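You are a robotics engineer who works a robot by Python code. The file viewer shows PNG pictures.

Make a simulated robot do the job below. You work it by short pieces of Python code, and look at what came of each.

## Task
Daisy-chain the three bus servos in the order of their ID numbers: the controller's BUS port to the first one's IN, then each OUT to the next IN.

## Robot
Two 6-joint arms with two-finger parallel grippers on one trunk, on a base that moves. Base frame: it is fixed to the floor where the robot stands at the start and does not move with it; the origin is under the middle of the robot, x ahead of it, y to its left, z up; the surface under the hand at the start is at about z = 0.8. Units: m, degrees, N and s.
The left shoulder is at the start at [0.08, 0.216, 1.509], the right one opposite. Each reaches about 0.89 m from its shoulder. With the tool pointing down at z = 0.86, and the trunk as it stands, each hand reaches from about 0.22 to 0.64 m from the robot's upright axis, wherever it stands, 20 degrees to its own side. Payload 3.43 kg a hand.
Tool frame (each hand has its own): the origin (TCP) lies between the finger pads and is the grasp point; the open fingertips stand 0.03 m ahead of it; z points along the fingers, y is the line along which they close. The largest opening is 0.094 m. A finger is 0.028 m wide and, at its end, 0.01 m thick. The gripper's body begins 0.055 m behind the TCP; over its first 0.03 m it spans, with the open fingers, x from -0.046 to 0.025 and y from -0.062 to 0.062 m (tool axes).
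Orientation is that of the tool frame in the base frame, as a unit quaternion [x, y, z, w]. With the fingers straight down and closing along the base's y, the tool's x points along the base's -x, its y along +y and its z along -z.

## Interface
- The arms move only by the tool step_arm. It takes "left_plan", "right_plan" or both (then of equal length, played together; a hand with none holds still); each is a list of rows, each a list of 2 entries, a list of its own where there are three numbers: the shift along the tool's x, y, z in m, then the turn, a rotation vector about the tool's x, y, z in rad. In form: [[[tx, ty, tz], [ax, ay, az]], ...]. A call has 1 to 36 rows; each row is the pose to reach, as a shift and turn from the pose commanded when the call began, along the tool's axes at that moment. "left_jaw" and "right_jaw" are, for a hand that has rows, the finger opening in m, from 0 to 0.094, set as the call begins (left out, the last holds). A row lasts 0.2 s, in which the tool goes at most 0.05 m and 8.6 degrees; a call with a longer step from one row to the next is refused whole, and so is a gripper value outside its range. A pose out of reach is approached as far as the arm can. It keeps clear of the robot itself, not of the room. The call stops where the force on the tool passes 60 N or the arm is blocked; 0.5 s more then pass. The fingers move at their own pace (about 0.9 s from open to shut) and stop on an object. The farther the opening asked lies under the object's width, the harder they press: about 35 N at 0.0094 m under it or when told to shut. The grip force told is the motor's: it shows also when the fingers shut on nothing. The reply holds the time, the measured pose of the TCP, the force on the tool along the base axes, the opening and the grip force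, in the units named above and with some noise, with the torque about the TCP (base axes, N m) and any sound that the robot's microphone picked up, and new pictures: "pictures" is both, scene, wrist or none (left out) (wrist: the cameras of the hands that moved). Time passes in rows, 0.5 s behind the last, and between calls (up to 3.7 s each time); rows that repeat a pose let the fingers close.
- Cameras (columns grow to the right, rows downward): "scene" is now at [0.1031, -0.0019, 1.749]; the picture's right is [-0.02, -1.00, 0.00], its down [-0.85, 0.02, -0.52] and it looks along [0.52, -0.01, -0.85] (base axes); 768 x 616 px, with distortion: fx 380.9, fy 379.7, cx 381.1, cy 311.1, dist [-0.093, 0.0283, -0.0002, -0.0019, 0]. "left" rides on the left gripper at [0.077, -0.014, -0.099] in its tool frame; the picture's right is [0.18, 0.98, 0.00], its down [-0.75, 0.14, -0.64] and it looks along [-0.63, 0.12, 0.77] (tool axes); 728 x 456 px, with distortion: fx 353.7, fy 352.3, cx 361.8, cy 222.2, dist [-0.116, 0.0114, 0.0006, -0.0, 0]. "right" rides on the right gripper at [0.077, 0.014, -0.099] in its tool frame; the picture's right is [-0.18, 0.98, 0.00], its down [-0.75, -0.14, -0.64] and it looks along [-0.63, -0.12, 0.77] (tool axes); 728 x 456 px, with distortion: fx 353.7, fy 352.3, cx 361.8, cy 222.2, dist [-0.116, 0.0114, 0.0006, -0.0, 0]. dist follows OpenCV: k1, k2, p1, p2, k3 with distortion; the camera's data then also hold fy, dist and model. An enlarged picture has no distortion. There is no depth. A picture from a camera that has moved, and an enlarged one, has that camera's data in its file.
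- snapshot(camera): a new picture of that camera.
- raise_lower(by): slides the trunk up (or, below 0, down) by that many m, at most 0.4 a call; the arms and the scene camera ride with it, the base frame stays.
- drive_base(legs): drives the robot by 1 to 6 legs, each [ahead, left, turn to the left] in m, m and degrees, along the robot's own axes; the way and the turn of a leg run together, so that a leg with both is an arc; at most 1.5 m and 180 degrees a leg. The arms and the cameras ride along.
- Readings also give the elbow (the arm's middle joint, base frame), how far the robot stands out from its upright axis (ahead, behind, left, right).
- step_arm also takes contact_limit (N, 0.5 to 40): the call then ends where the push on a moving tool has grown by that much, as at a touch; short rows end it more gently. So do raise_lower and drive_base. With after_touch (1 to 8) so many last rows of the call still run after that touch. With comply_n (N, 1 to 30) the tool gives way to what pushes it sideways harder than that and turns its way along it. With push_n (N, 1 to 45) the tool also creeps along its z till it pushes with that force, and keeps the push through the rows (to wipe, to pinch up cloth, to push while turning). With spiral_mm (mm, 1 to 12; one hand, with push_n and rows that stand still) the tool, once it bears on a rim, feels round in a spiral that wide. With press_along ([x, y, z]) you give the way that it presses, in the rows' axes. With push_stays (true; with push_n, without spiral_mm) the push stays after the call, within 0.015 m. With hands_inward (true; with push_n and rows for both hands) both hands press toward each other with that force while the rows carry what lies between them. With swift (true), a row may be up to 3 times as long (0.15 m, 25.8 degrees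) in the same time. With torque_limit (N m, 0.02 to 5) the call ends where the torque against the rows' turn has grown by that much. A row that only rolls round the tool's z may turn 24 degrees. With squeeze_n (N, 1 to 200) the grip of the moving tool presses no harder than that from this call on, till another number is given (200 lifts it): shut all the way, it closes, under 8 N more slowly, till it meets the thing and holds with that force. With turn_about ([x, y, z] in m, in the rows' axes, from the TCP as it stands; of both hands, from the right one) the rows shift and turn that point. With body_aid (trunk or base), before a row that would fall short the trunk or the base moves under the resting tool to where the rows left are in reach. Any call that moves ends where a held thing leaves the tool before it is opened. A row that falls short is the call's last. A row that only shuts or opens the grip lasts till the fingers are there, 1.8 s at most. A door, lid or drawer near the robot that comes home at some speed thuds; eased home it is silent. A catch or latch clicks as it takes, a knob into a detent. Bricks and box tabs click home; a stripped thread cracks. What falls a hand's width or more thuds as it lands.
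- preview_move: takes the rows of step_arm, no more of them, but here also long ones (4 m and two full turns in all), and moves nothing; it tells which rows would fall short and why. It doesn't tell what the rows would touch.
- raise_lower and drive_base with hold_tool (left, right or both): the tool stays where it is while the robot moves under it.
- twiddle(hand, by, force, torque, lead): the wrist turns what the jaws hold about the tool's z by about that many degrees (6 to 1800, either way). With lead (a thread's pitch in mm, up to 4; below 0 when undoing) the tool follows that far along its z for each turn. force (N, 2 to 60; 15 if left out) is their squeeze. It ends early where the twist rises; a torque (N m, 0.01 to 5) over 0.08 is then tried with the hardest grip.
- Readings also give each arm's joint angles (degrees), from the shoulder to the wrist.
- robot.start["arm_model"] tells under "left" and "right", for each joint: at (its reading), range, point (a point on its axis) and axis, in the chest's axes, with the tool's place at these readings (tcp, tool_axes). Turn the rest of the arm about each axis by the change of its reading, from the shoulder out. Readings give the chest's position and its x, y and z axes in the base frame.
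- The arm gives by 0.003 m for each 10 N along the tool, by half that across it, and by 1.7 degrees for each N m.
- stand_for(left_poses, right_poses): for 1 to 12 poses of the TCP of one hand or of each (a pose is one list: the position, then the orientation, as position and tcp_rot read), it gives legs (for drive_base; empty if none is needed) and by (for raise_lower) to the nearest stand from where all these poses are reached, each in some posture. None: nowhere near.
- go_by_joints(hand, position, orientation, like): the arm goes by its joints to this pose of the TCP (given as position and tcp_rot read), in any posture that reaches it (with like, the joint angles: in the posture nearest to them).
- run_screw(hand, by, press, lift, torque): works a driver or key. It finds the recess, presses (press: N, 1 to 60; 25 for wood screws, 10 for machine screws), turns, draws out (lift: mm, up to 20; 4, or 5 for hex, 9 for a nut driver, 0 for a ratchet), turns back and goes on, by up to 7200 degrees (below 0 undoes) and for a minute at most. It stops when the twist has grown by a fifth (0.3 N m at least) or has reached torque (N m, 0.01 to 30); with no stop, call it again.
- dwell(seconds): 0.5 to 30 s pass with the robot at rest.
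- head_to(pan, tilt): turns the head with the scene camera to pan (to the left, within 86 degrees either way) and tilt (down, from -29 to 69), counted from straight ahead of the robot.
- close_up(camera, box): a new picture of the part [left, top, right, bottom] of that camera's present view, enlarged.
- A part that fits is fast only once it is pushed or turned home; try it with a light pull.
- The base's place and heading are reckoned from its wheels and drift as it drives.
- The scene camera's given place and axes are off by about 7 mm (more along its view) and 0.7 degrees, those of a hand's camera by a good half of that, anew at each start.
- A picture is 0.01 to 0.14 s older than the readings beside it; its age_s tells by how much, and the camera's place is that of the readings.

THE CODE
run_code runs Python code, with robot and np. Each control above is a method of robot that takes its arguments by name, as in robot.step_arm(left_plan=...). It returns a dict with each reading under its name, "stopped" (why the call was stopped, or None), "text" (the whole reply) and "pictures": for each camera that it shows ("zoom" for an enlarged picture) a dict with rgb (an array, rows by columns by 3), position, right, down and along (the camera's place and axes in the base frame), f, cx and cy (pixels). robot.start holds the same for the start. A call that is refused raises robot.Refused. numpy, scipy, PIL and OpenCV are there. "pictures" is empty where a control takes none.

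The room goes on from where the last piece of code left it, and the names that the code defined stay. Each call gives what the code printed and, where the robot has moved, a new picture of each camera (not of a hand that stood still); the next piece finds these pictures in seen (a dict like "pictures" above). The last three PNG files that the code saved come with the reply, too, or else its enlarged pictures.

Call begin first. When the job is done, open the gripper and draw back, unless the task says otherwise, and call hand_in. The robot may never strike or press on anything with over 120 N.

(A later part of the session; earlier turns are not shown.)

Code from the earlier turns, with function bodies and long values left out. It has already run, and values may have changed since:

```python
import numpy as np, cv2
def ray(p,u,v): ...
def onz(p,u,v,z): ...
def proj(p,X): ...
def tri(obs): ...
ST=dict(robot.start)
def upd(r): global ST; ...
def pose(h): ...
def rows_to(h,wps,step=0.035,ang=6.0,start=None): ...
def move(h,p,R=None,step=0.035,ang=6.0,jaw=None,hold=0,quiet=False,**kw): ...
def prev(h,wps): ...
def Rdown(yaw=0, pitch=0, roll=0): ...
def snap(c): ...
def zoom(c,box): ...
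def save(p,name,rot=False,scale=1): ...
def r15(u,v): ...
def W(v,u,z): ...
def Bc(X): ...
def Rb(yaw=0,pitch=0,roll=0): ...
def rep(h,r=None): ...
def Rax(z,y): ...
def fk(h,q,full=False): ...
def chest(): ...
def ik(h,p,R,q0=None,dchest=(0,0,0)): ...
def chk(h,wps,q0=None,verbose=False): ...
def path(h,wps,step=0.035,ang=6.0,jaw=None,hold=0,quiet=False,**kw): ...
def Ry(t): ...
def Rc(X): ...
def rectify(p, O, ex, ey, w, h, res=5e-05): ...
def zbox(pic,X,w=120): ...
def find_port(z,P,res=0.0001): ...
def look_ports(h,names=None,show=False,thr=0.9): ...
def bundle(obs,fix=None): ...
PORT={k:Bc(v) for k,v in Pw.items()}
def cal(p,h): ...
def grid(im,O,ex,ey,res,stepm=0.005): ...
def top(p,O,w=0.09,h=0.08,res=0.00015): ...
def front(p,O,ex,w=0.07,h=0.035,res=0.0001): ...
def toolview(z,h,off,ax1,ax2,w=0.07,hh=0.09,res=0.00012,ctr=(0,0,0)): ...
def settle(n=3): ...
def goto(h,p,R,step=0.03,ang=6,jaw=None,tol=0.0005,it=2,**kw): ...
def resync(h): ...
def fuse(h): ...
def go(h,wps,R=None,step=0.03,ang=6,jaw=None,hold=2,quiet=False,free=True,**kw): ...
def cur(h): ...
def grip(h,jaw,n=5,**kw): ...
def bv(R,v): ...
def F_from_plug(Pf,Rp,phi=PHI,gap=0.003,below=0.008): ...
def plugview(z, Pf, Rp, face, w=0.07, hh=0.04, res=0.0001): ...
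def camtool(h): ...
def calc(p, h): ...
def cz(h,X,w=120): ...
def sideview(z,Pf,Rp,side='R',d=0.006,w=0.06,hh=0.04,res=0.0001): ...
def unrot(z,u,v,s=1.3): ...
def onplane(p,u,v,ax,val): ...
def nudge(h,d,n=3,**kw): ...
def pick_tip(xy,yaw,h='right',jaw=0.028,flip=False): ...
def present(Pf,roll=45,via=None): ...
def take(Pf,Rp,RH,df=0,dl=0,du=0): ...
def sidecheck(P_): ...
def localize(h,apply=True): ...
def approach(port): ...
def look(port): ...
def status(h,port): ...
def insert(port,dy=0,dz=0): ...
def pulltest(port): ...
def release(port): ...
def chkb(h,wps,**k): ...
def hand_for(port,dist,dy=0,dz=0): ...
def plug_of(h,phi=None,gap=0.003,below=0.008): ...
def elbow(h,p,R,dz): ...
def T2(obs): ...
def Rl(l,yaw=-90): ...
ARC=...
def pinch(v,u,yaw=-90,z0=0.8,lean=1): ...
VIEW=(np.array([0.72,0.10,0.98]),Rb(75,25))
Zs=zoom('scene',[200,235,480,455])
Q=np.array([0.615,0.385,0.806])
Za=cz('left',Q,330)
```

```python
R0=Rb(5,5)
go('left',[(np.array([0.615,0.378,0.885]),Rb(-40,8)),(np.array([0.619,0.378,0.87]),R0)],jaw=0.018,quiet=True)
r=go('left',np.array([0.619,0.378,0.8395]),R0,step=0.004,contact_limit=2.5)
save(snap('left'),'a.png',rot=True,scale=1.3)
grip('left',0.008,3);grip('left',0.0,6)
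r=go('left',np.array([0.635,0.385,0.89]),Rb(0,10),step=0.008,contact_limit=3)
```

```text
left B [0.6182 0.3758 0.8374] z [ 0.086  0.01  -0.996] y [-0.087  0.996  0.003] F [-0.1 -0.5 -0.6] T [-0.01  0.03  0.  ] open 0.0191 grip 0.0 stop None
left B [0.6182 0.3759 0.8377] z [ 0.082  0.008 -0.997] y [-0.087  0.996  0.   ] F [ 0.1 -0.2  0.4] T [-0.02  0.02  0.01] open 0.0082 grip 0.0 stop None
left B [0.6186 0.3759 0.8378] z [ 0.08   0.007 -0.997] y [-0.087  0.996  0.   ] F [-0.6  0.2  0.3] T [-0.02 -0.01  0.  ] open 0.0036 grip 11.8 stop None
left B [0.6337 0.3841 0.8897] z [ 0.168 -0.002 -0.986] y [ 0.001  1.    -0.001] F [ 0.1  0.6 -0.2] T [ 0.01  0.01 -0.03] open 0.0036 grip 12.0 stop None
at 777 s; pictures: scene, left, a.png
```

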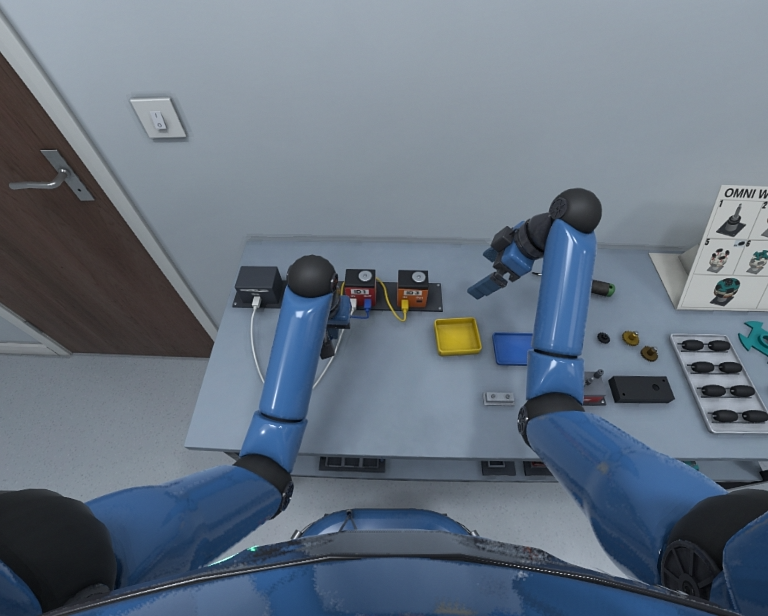

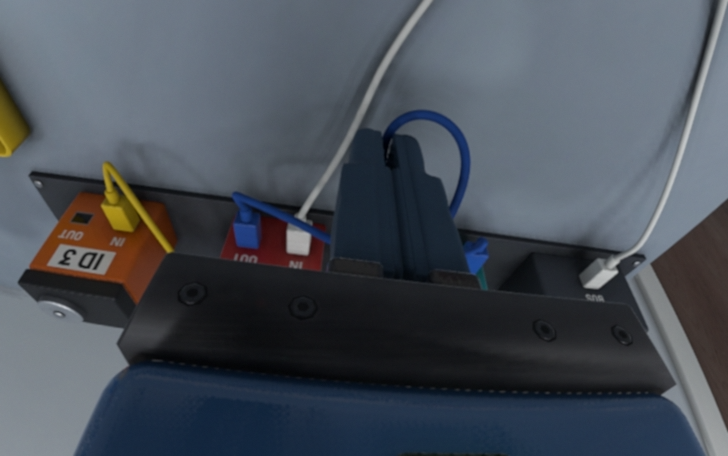

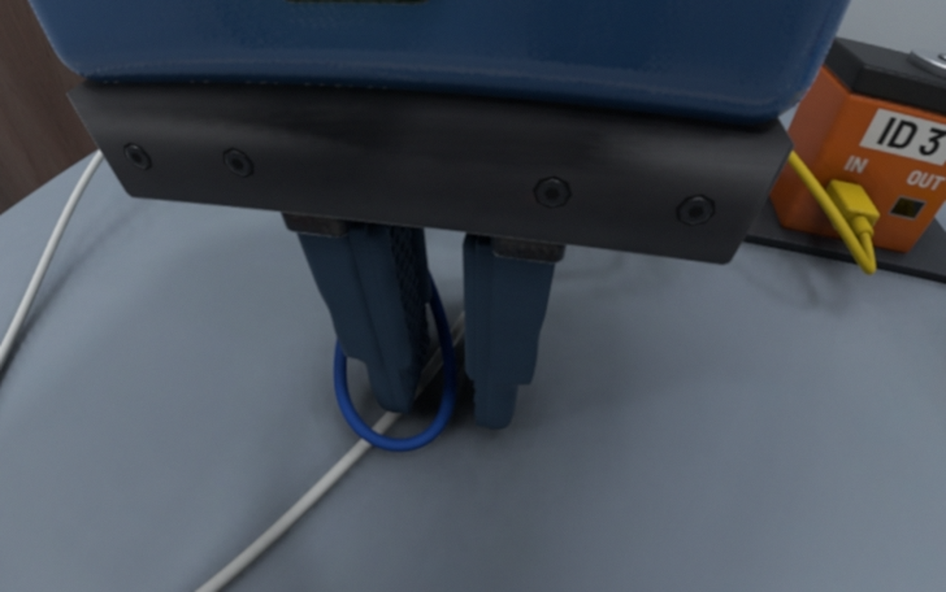

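```python
wp=[(np.array([0.68,0.395,0.925]),Rl(10,40)),(np.array([0.735,0.40,0.94]),Rl(10,80))]
chkb('left',wp)
r=go('left',wp,step=0.008,contact_limit=2.5)
save(zoom('right',[380,110,600,270]),'z1.png',rot=True)
```

```text
worst 0.0 at 0 of 12 end [ -10.   30.    0.   90.   -2. -110.   88.]
left B [0.7334 0.3981 0.9389] z [ 0.168 -0.001 -0.986] y [-0.965  0.203 -0.165] F [-1.  -1.1 -0.4] T [-0.03  0.03 -0.05] open 0.0036 grip 12.1 stop stopped in row 17 (left hand): the force on the tool changed by as much as was asked; the commanded pose now lies on the row's line, as far along as the tool got
at 782 s; pictures: scene, left, z1.png
```

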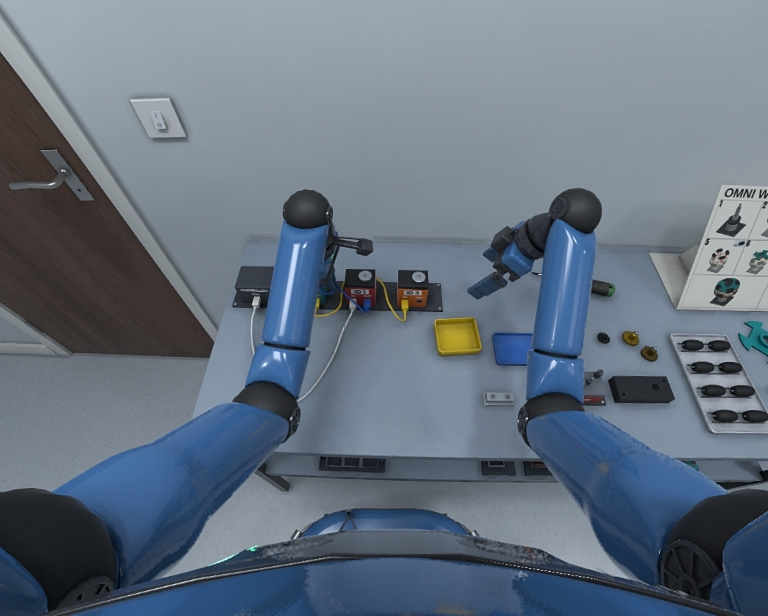

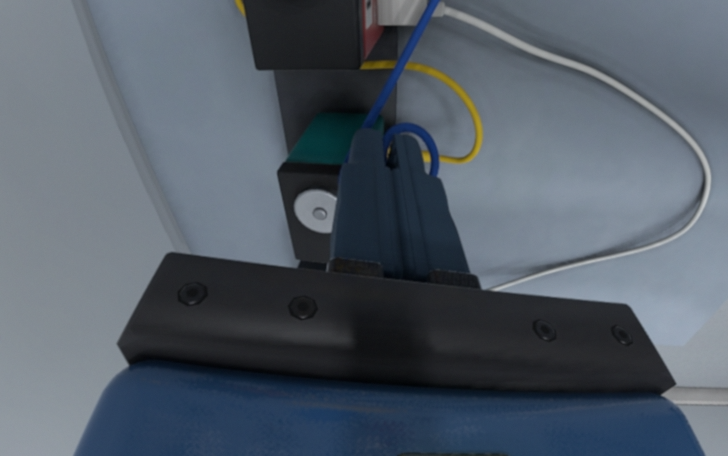

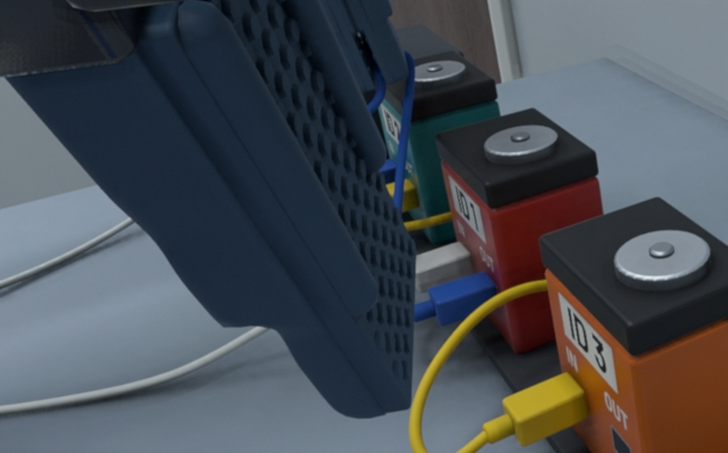

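```python
r=go('left',[(np.array([0.69,0.39,0.915]),Rl(10,35)),(np.array([0.675,0.39,0.905]),Rl(10,0))],step=0.008,contact_limit=4)
save(snap('left'),'a.png',rot=True,scale=1.2)
r=go('left',np.array([0.685,0.39,0.915]),Rl(10,-70),step=0.008,contact_limit=2.5)
go('right',np.array([0.66,0.14,0.96]),Rb(70,30),quiet=True)
save(cz('right',np.array([0.70,0.39,0.86]),220),'z1.png',rot=True,scale=1.3)
```

```text
left B [0.6734 0.3909 0.9047] z [ 0.177 -0.006 -0.984] y [ 0.001  1.    -0.006] F [-0.7 -0.4 -0.2] T [-0.03  0.01  0.04] open 0.0036 grip 11.5 stop None
left B [0.6836 0.3918 0.913 ] z [ 0.17   0.002 -0.985] y [0.874 0.461 0.151] F [ 0.5  1.5 -1.2] T [ 0.03 -0.01  0.03] open 0.0036 grip 12.1 stop stopped in row 13 (left hand): the force on the tool changed by as much as was asked; the commanded pose now lies on the row's line, as far along as the tool got
at 791 s; pictures: scene, right, left, a.png, z1.png
```

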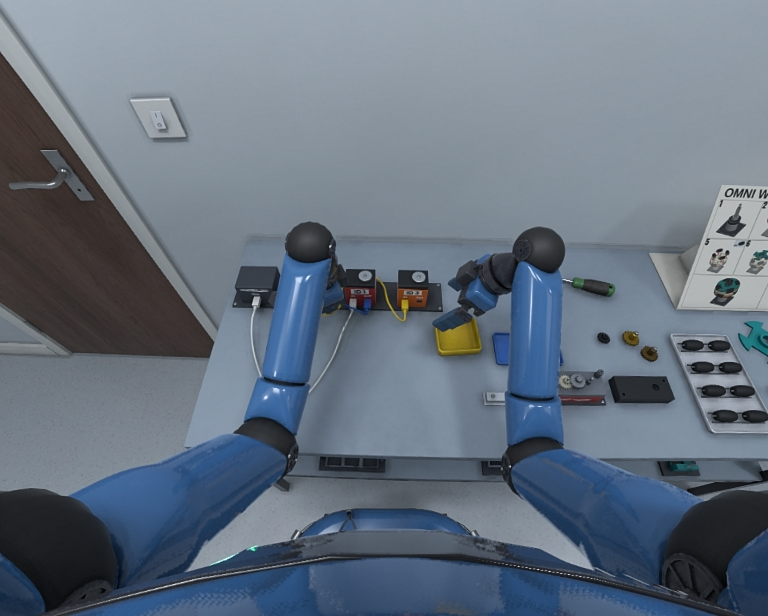

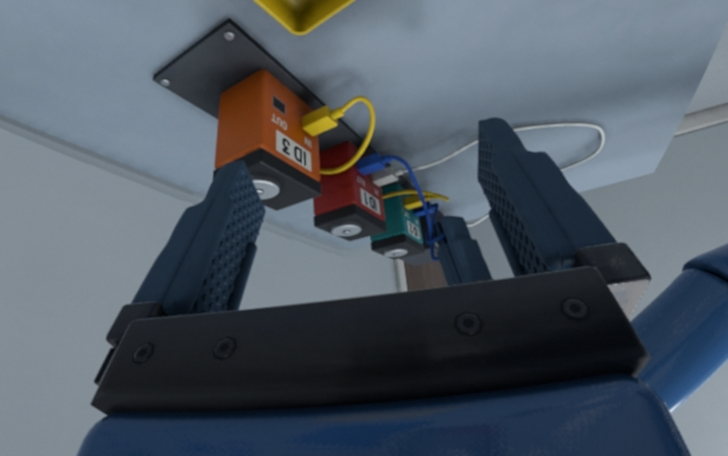

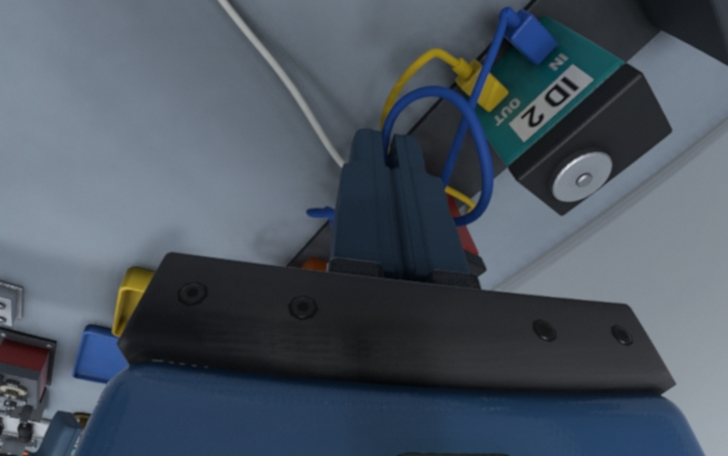

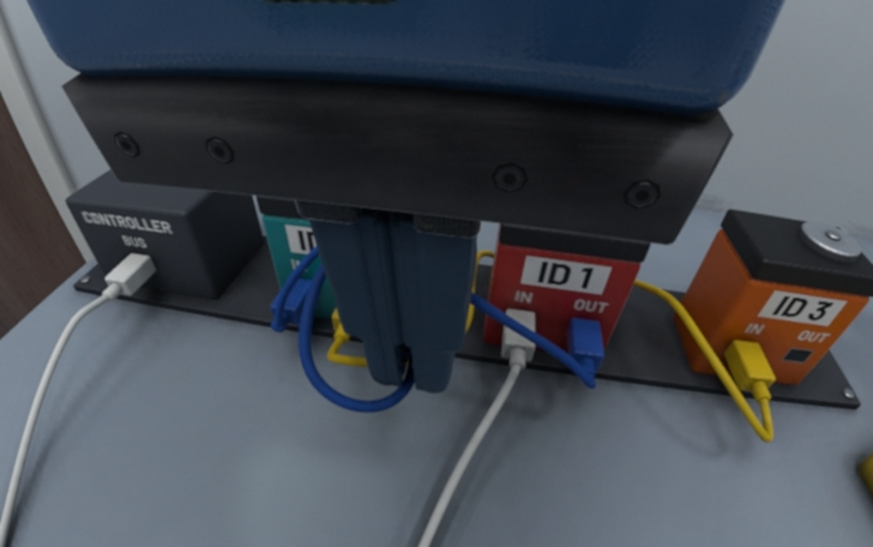

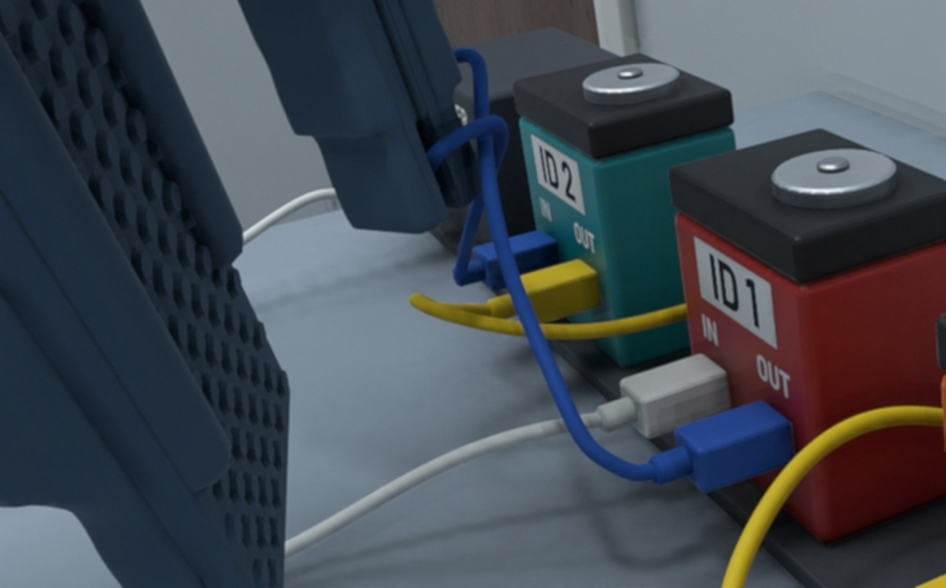

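```python
r=go('left',np.array([0.68,0.39,0.895]),Rl(8,-10),step=0.008,contact_limit=4)
r=go('left',np.array([0.73,0.392,0.878]),Rl(5,-5),step=0.005,contact_limit=2.5)
save(cz('right',np.array([0.72,0.39,0.85]),220),'z1.png',rot=True,scale=1.3)
```

```text
left B [0.6814 0.3894 0.896 ] z [ 0.138 -0.002 -0.99 ] y [0.17  0.985 0.021] F [ 0.7 -0.2 -0.5] T [-0.01  0.03  0.04] open 0.0036 grip 12.3 stop None
left B [0.7288 0.3918 0.879 ] z [ 0.091 -0.003 -0.996] y [0.089 0.996 0.006] F [-0.3 -0.1 -0.5] T [-0.    0.04  0.02] open 0.0036 grip 12.3 stop None
at 797 s; pictures: scene, left, z1.png
```

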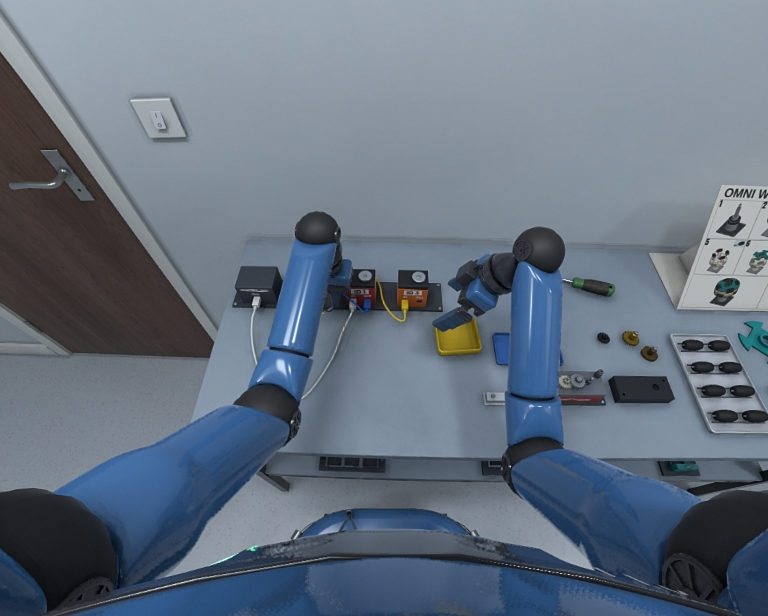

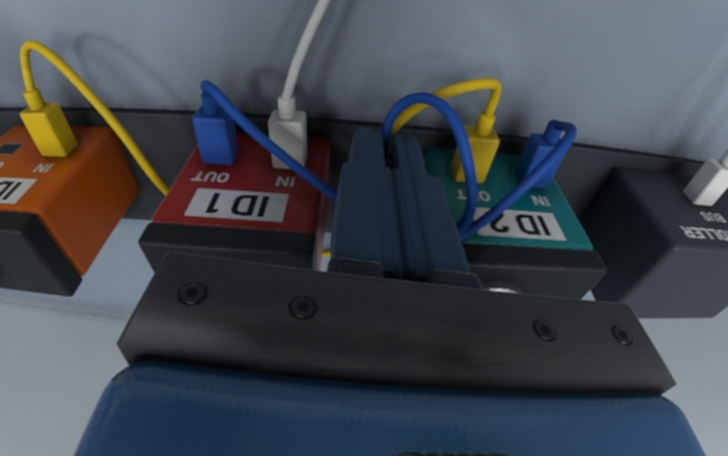

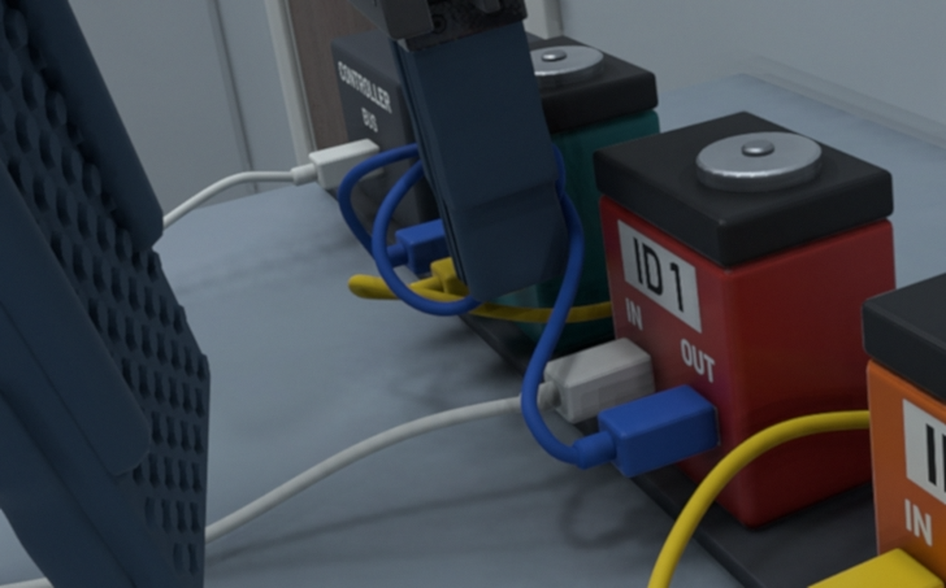

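```python
r=go('left',np.array([0.748,0.392,0.872]),Rl(3,-3),step=0.004,contact_limit=2.5)
grip('left',0.009,4)
P_,R_=cur('left')
r=go('left',P_+[0,0,0.075],R_,step=0.005,contact_limit=2.5)
save(cz('right',np.array([0.72,0.39,0.85]),220),'z1.png',rot=True,scale=1.3)
```

```text
left B [0.7434 0.3905 0.8724] z [ 0.051 -0.001 -0.999] y [0.065 0.998 0.002] F [-1.6 -0.5 -1. ] T [ 0.02  0.01 -0.06] open 0.0033 grip 11.8 stop stopped in row 6 (left hand): the force on the tool changed by as much as was asked; the commanded pose now lies on the row's line, as far along as the tool got
left B [0.7436 0.3907 0.8727] z [ 0.051 -0.001 -0.999] y [0.065 0.998 0.002] F [-0.8  0.4 -0.7] T [-0.02  0.02 -0.03] open 0.0087 grip 0.1 stop None
left B [0.7429 0.3914 0.9337] z [ 0.049 -0.001 -0.999] y [0.06  0.998 0.002] F [-1.3 -0.  -1.7] T [-0.01 -0.03  0.02] open 0.0088 grip 0.1 stop stopped in row 14 (left hand): the force on the tool changed by as much as was asked; the commanded pose now lies on the row's line, as far along as the tool got
at 804 s; pictures: scene, left, z1.png
```

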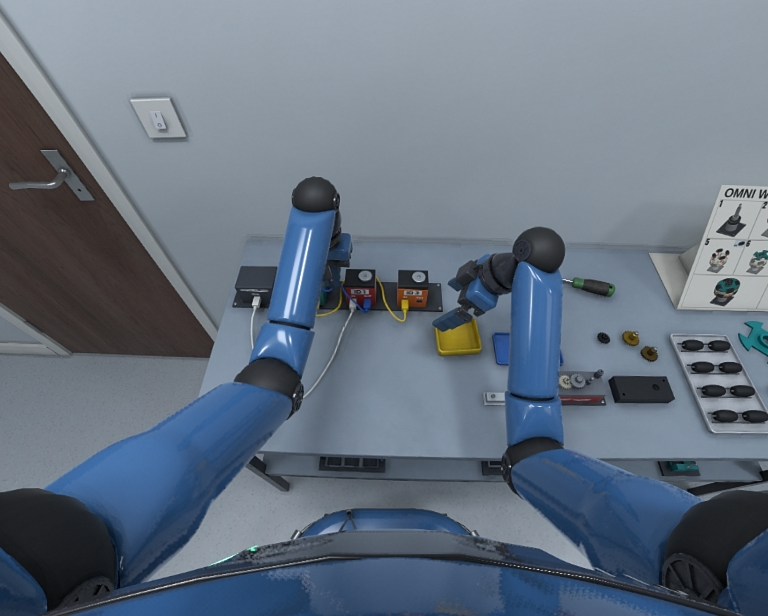

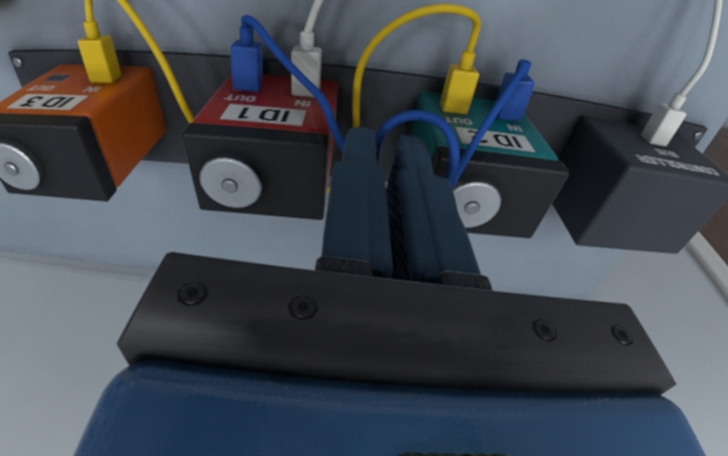

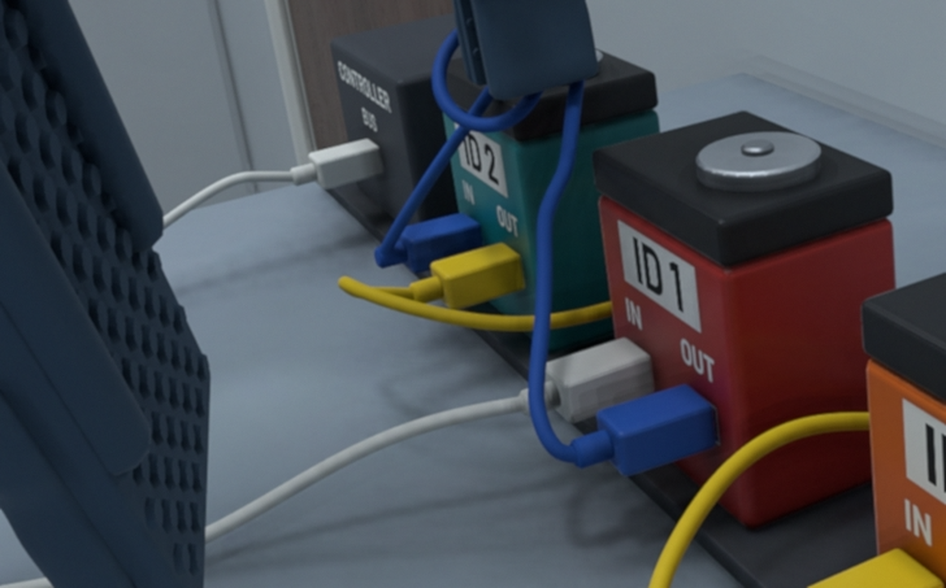

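```python
r=go('left',np.array([0.705,0.397,0.915]),Rl(3,-3),step=0.005,contact_limit=3.5)
grip('left',0.016,4)
save(cz('right',np.array([0.71,0.39,0.87]),220),'z1.png',rot=True,scale=1.3)
```

```text
left B [0.7071 0.3975 0.9153] z [ 0.051 -0.001 -0.999] y [0.055 0.999 0.002] F [ 0.2 -0.6 -0.3] T [-0.01  0.02 -0.02] open 0.0088 grip 0.1 stop None
left B [0.7067 0.3955 0.9147] z [ 0.057  0.    -0.998] y [0.055 0.999 0.003] F [-0.5  0.1  0.5] T [ 0.01 -0.01 -0.01] open 0.0159 grip 0.1 stop None
at 808 s; pictures: scene, left, z1.png
```

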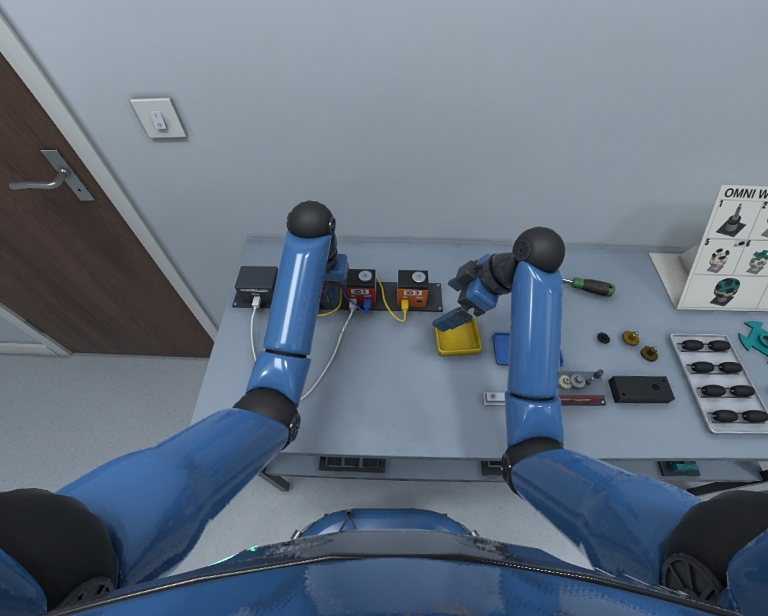

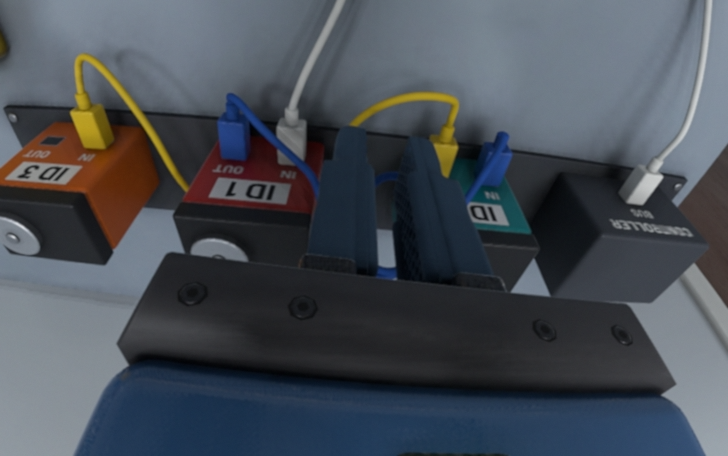

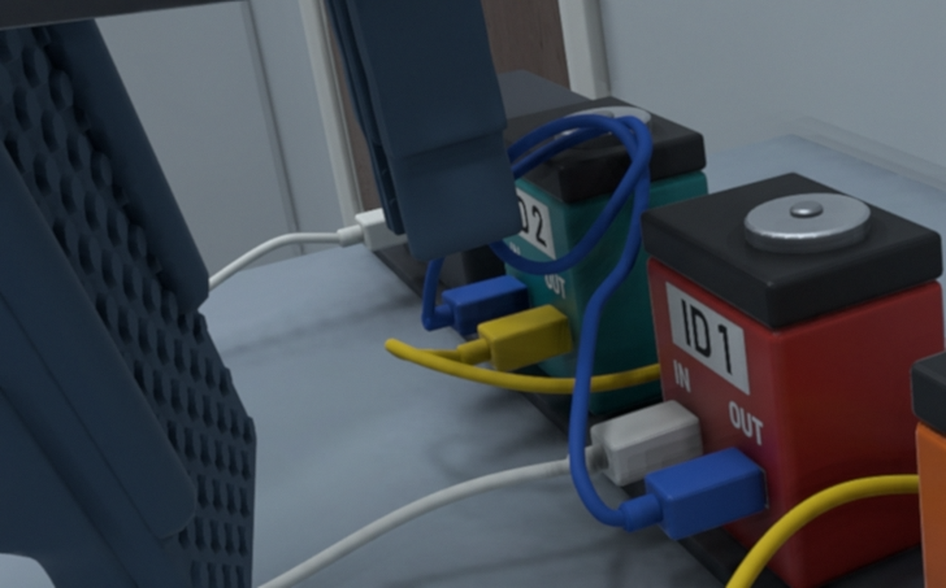

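```python
r=go('left',[(np.array([0.68,0.397,0.925]),Rl(6,-3)),(np.array([0.64,0.41,0.93]),Rl(15,0))],step=0.006,contact_limit=2.5)
go('left',np.array([0.62,0.60,0.94]),Rl(25,-45),quiet=True)
upd(robot.dwell(seconds=2))
save(cz('right',np.array([0.71,0.39,0.85]),220),'z1.png',rot=True,scale=1.3)
Zs=zoom('scene',[200,235,480,455]);save(Zs,'z2.png')
```

```text
left B [0.6416 0.4082 0.9288] z [ 0.263  0.001 -0.965] y [0.002 1.    0.001] F [ 0.3 -0.6 -0.1] T [-0.    0.01  0.01] open 0.0159 grip 0.1 stop None
at 815 s; pictures: scene, left, z1.png, z2.png
```

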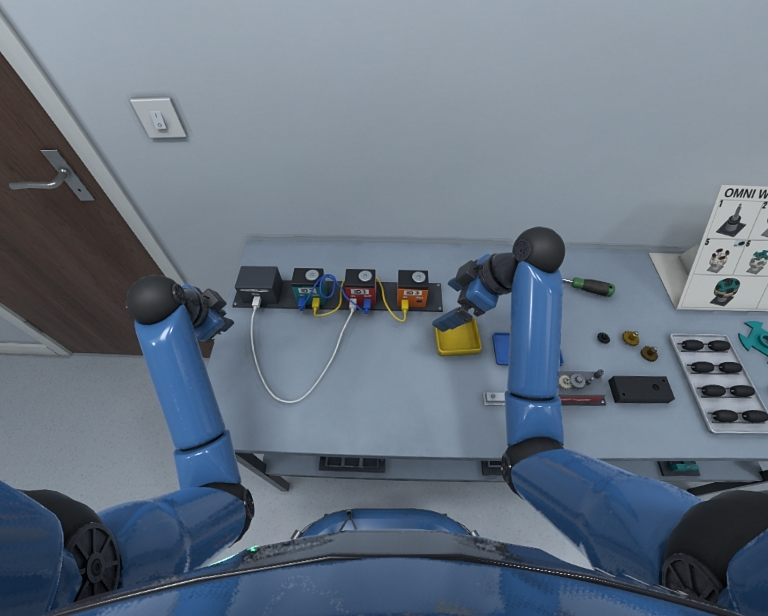

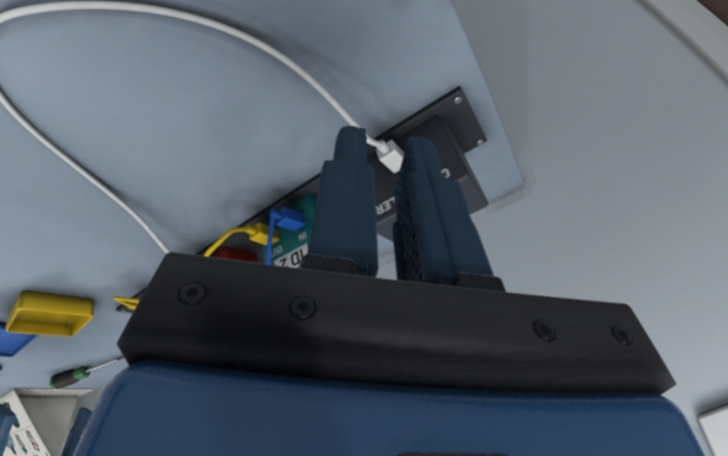

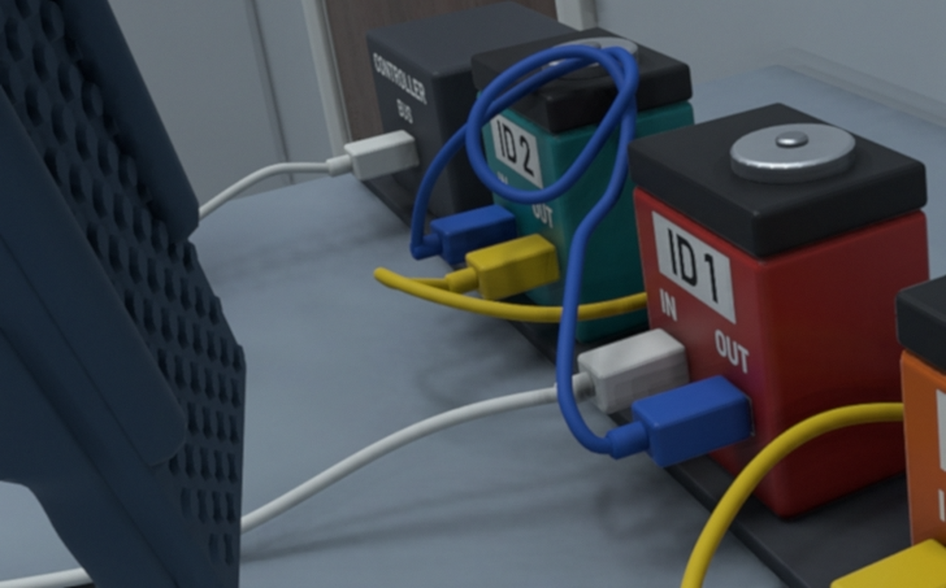

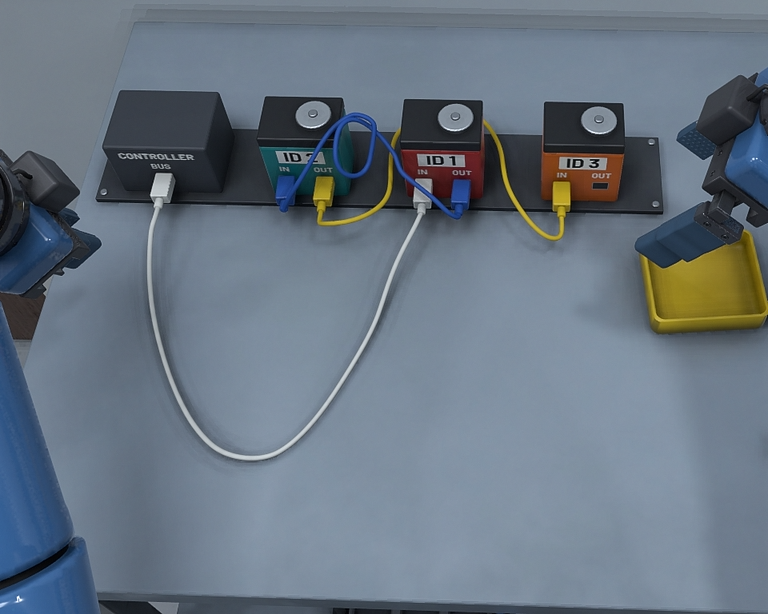

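```python
Qw=Bc(onz(Zs,250,458,0.803))+[0,0.011,0];print(Qw)
ARCW=[(np.array([0.55,0.465,0.90]),Rl(20)),(np.array([0.65,0.462,0.985]),Rl(26)),(np.array([0.76,0.46,1.015]),Rl(24)),(np.array([0.855,0.46,0.96]),Rl(20)),(np.array([0.885,0.46,0.87]),Rl(18))]
H0=[(np.array([0.55,0.50,0.91]),Rl(24,-75)),(np.array([0.50,0.452,0.865]),Rl(18))]
chkb('left',H0+[(np.array([0.505,0.467,0.839]),Rl(8))]+ARCW)
for l in(1,3,5,7): print(l,ik('left',W(0.505,0.467,0.839),Rl(l)))
go('left',H0,jaw=0.02)
Za=cz('left',Qw,260)
save(top(Za,Qw,0.09,0.06,0.0001),'a.png')
```

```text
[0.5049 0.4685 0.803 ]
worst 0.0 at 0 of 30 end [ -3.  53.   0.  34.  -0. -68. -89.]
1 (array([  -3.,   -6.,    0.,  120.,   -0., -113.,  -89.]), 0.0)
3 (array([  -3.,   -7.,    0.,  121.,   -0., -111.,  -89.]), 0.0)
5 (array([  -3.,   -8.,    0.,  122.,   -0., -109.,  -89.]), 0.0)
7 (array([  -3.,   -9.,    0.,  123.,   -0., -107.,  -89.]), 0.0)
left B [0.5002 0.4509 0.8668] z [ 0.304  0.003 -0.953] y [0.953 0.003 0.304] F [ 0.9 -0.   0.4] T [-0.02 -0.02  0.  ] open 0.0198 grip 0.1 stop None
at 817 s; pictures: scene, left, a.png
```

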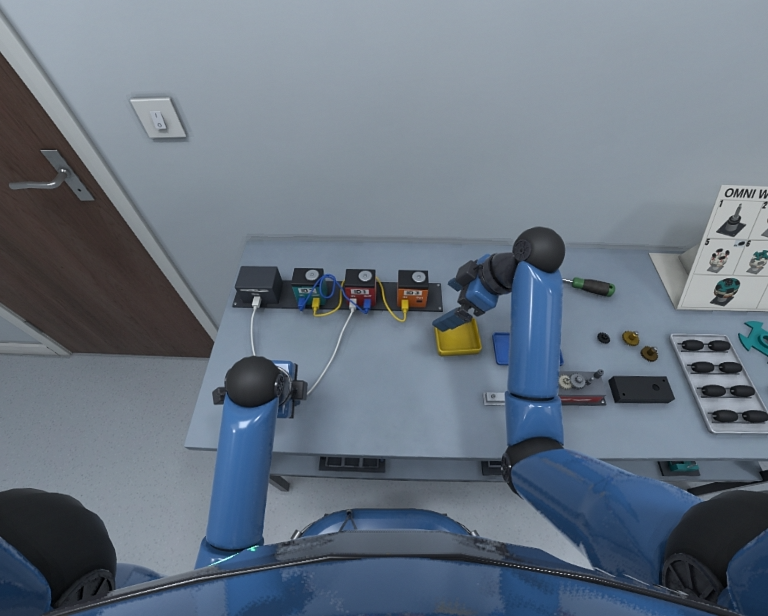

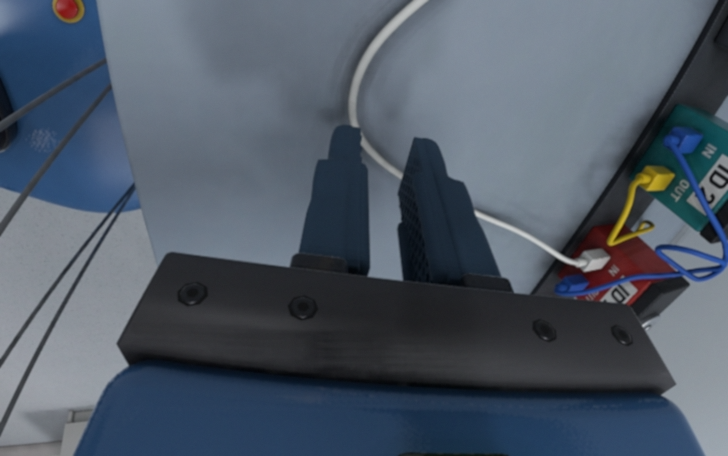

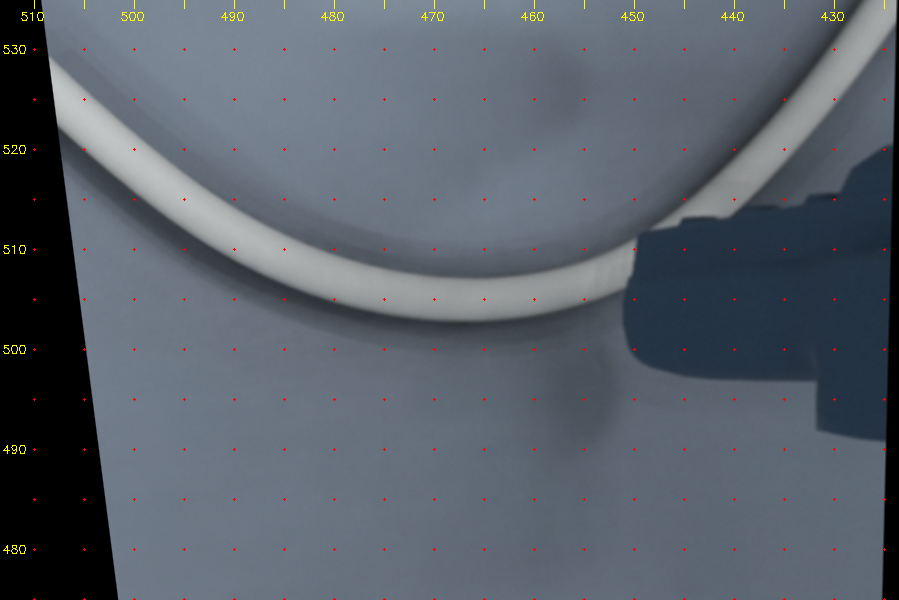

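```python
pinch(0.5045,0.467,lean=3)
if ST['left_opening']>0.002:
    r=go('left',[(np.array([0.515,0.467,0.85]),Rl(12))]+ARCW[:3],step=0.012,contact_limit=2.5)
save(snap('right'),'a.png',rot=True,scale=1.3)
```

```text
left B [0.505  0.4664 0.831 ] z [ 0.057 -0.003 -0.998] y [0.998 0.    0.057] F [ 0.3 -0.2  1.2] T [ 0.02 -0.    0.03] open 0.0198 grip 0.1 stop stopped in row 11 (left hand): the force on the tool changed by as much as was asked; the commanded pose now lies on the row's line, as far along as the tool got
left B [0.5046 0.4668 0.8313] z [ 0.05   0.001 -0.999] y [ 0.999 -0.001  0.05 ] F [-0.8  0.9 -0.4] T [ 0.04 -0.02  0.03] open 0.0141 grip 0.0 stop None
left B [0.5045 0.4667 0.8308] z [ 0.048  0.003 -0.999] y [ 0.999 -0.001  0.048] F [-0.   0.4 -0.5] T [ 0.01 -0.05  0.  ] open 0.0036 grip 11.5 stop None
left B [0.7593 0.4613 1.0157] z [ 0.403  0.004 -0.915] y [ 0.915 -0.003  0.403] F [-0.5 -0.4  0.4] T [ 0.01  0.   -0.04] open 0.0036 grip 11.0 stop None
at 840 s; pictures: scene, left, a.png
```

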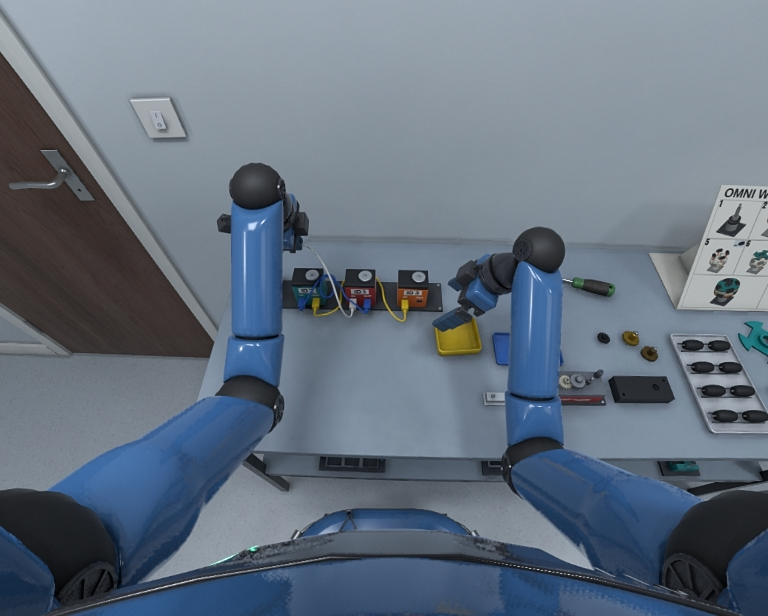

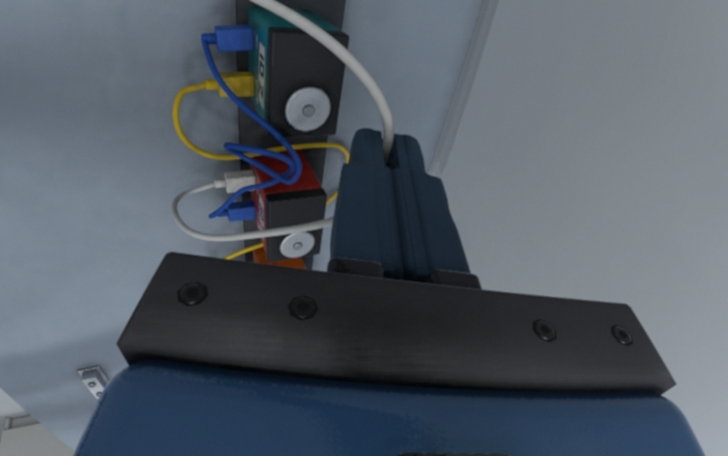

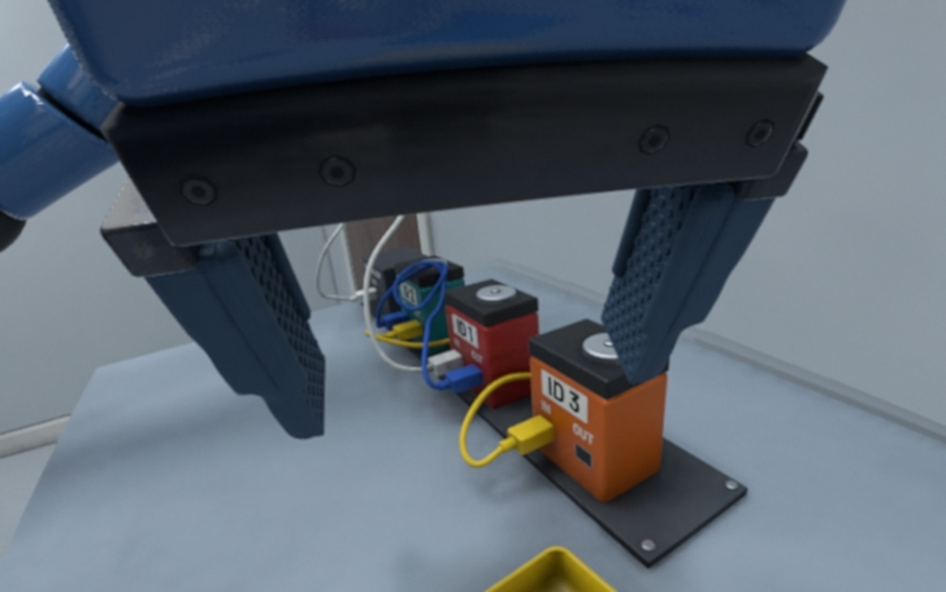

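```python
r=go('left',ARCW[3:],step=0.01,contact_limit=2.5)
save(cz('right',np.array([0.76,0.42,0.86]),300),'z1.png',rot=True,scale=1.3)
```

```text
left B [0.8861 0.4595 0.8691] z [ 0.313  0.002 -0.95 ] y [0.95  0.005 0.313] F [-1.3 -0.6  0.2] T [-0.03  0.04  0.02] open 0.0036 grip 11.8 stop None
at 849 s; pictures: scene, left, z1.png
```

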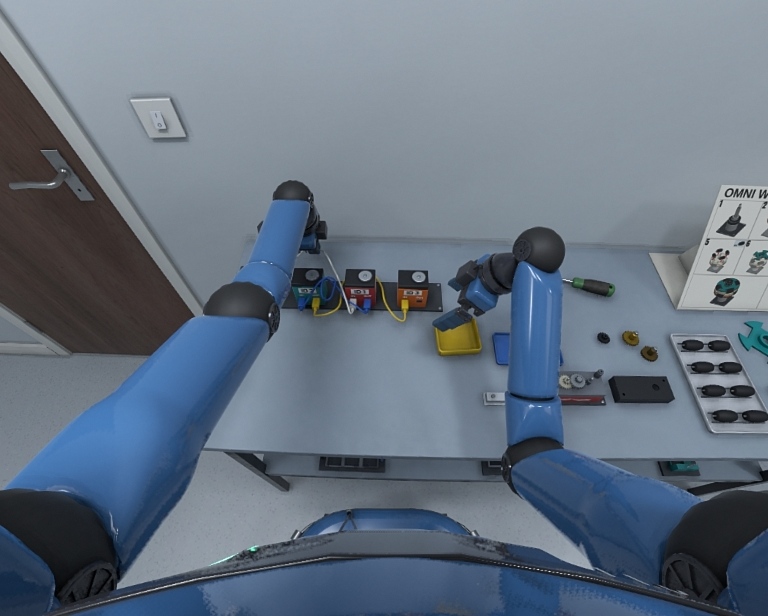

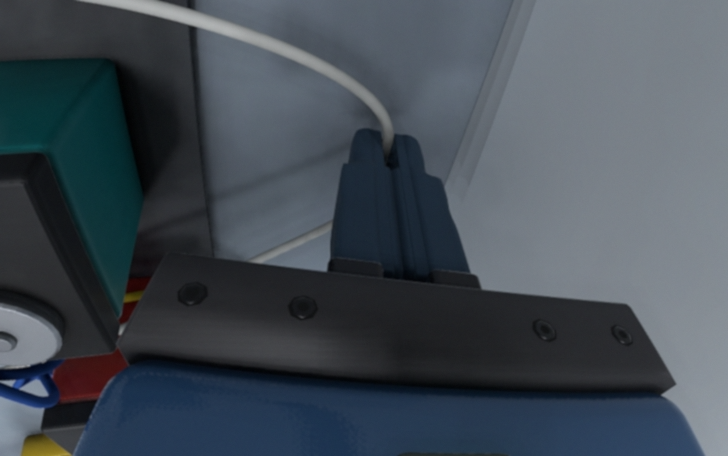

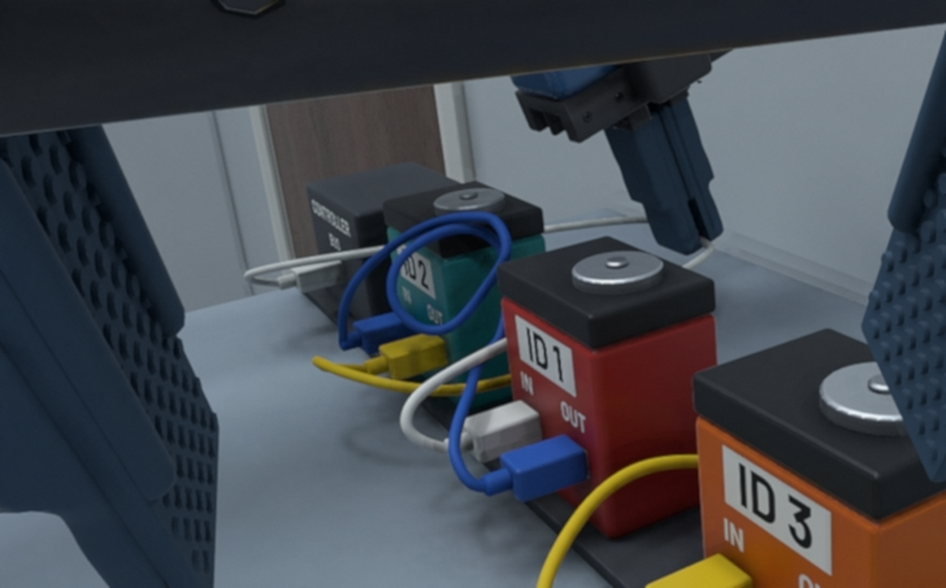

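```python
r=go('left',np.array([0.888,0.46,0.857]),Rl(18),step=0.005,contact_limit=2.5)
grip('left',0.02,4,squeeze_n=200)
go('left',[(np.array([0.875,0.46,0.93]),Rl(20)),(np.array([0.77,0.48,0.99]),Rl(24)),(np.array([0.64,0.50,0.93]),Rl(20,0))],step=0.02,jaw=0.094)
upd(robot.dwell(seconds=2))
def plugs(h,names):
    return [top(cz(h,PORT[k]+[-0.012,0,0],110),PORT[k]+[-0.012,0,0.006],0.036,0.05,0.00012) for k in names]
go('left',np.array([0.74,0.52,0.945]),Rb(0,5),quiet=True);a=plugs('left',['BUS'])
go('left',np.array([0.74,0.455,0.945]),Rb(0,5),quiet=True);a+=plugs('left',['2IN','2OUT'])
go('right',np.array([0.68,-0.05,1.0]),Rb(30,30),quiet=True)
go('left',np.array([0.74,0.335,0.945]),Rb(0,5),quiet=True);b=plugs('left',['1IN','1OUT'])
go('left',np.array([0.74,0.24,0.945]),Rb(0,5),quiet=True);b+=plugs('left',['3IN'])
save(np.vstack([np.hstack(a),np.hstack(b)]),'a.png')
go('left',np.array([0.68,0.62,1.0]),Rb(0,30),quiet=True)
Zs=zoom('scene',[200,235,480,455]);save(Zs,'z2.png')
```

```text
left B [0.8873 0.4593 0.8553] z [ 0.307 -0.002 -0.952] y [ 0.952 -0.002  0.307] F [-0.7  0.3 -0.1] T [-0.06  0.04 -0.01] open 0.0036 grip 11.6 stop None
left B [0.8875 0.4594 0.8549] z [ 0.303  0.001 -0.953] y [ 0.953 -0.001  0.303] F [-0.4 -0.  -0.3] T [-0.01  0.02 -0.03] open 0.0196 grip 0.2 stop None
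left B [0.6415 0.5001 0.9316] z [ 0.34  -0.003 -0.94 ] y [-0.003  1.    -0.004] F [ 0.8 -0.1 -0.3] T [ 0.   -0.01  0.01] open 0.0938 grip 0.1 stop None
at 871 s; pictures: scene, right, left, a.png, z2.png
```

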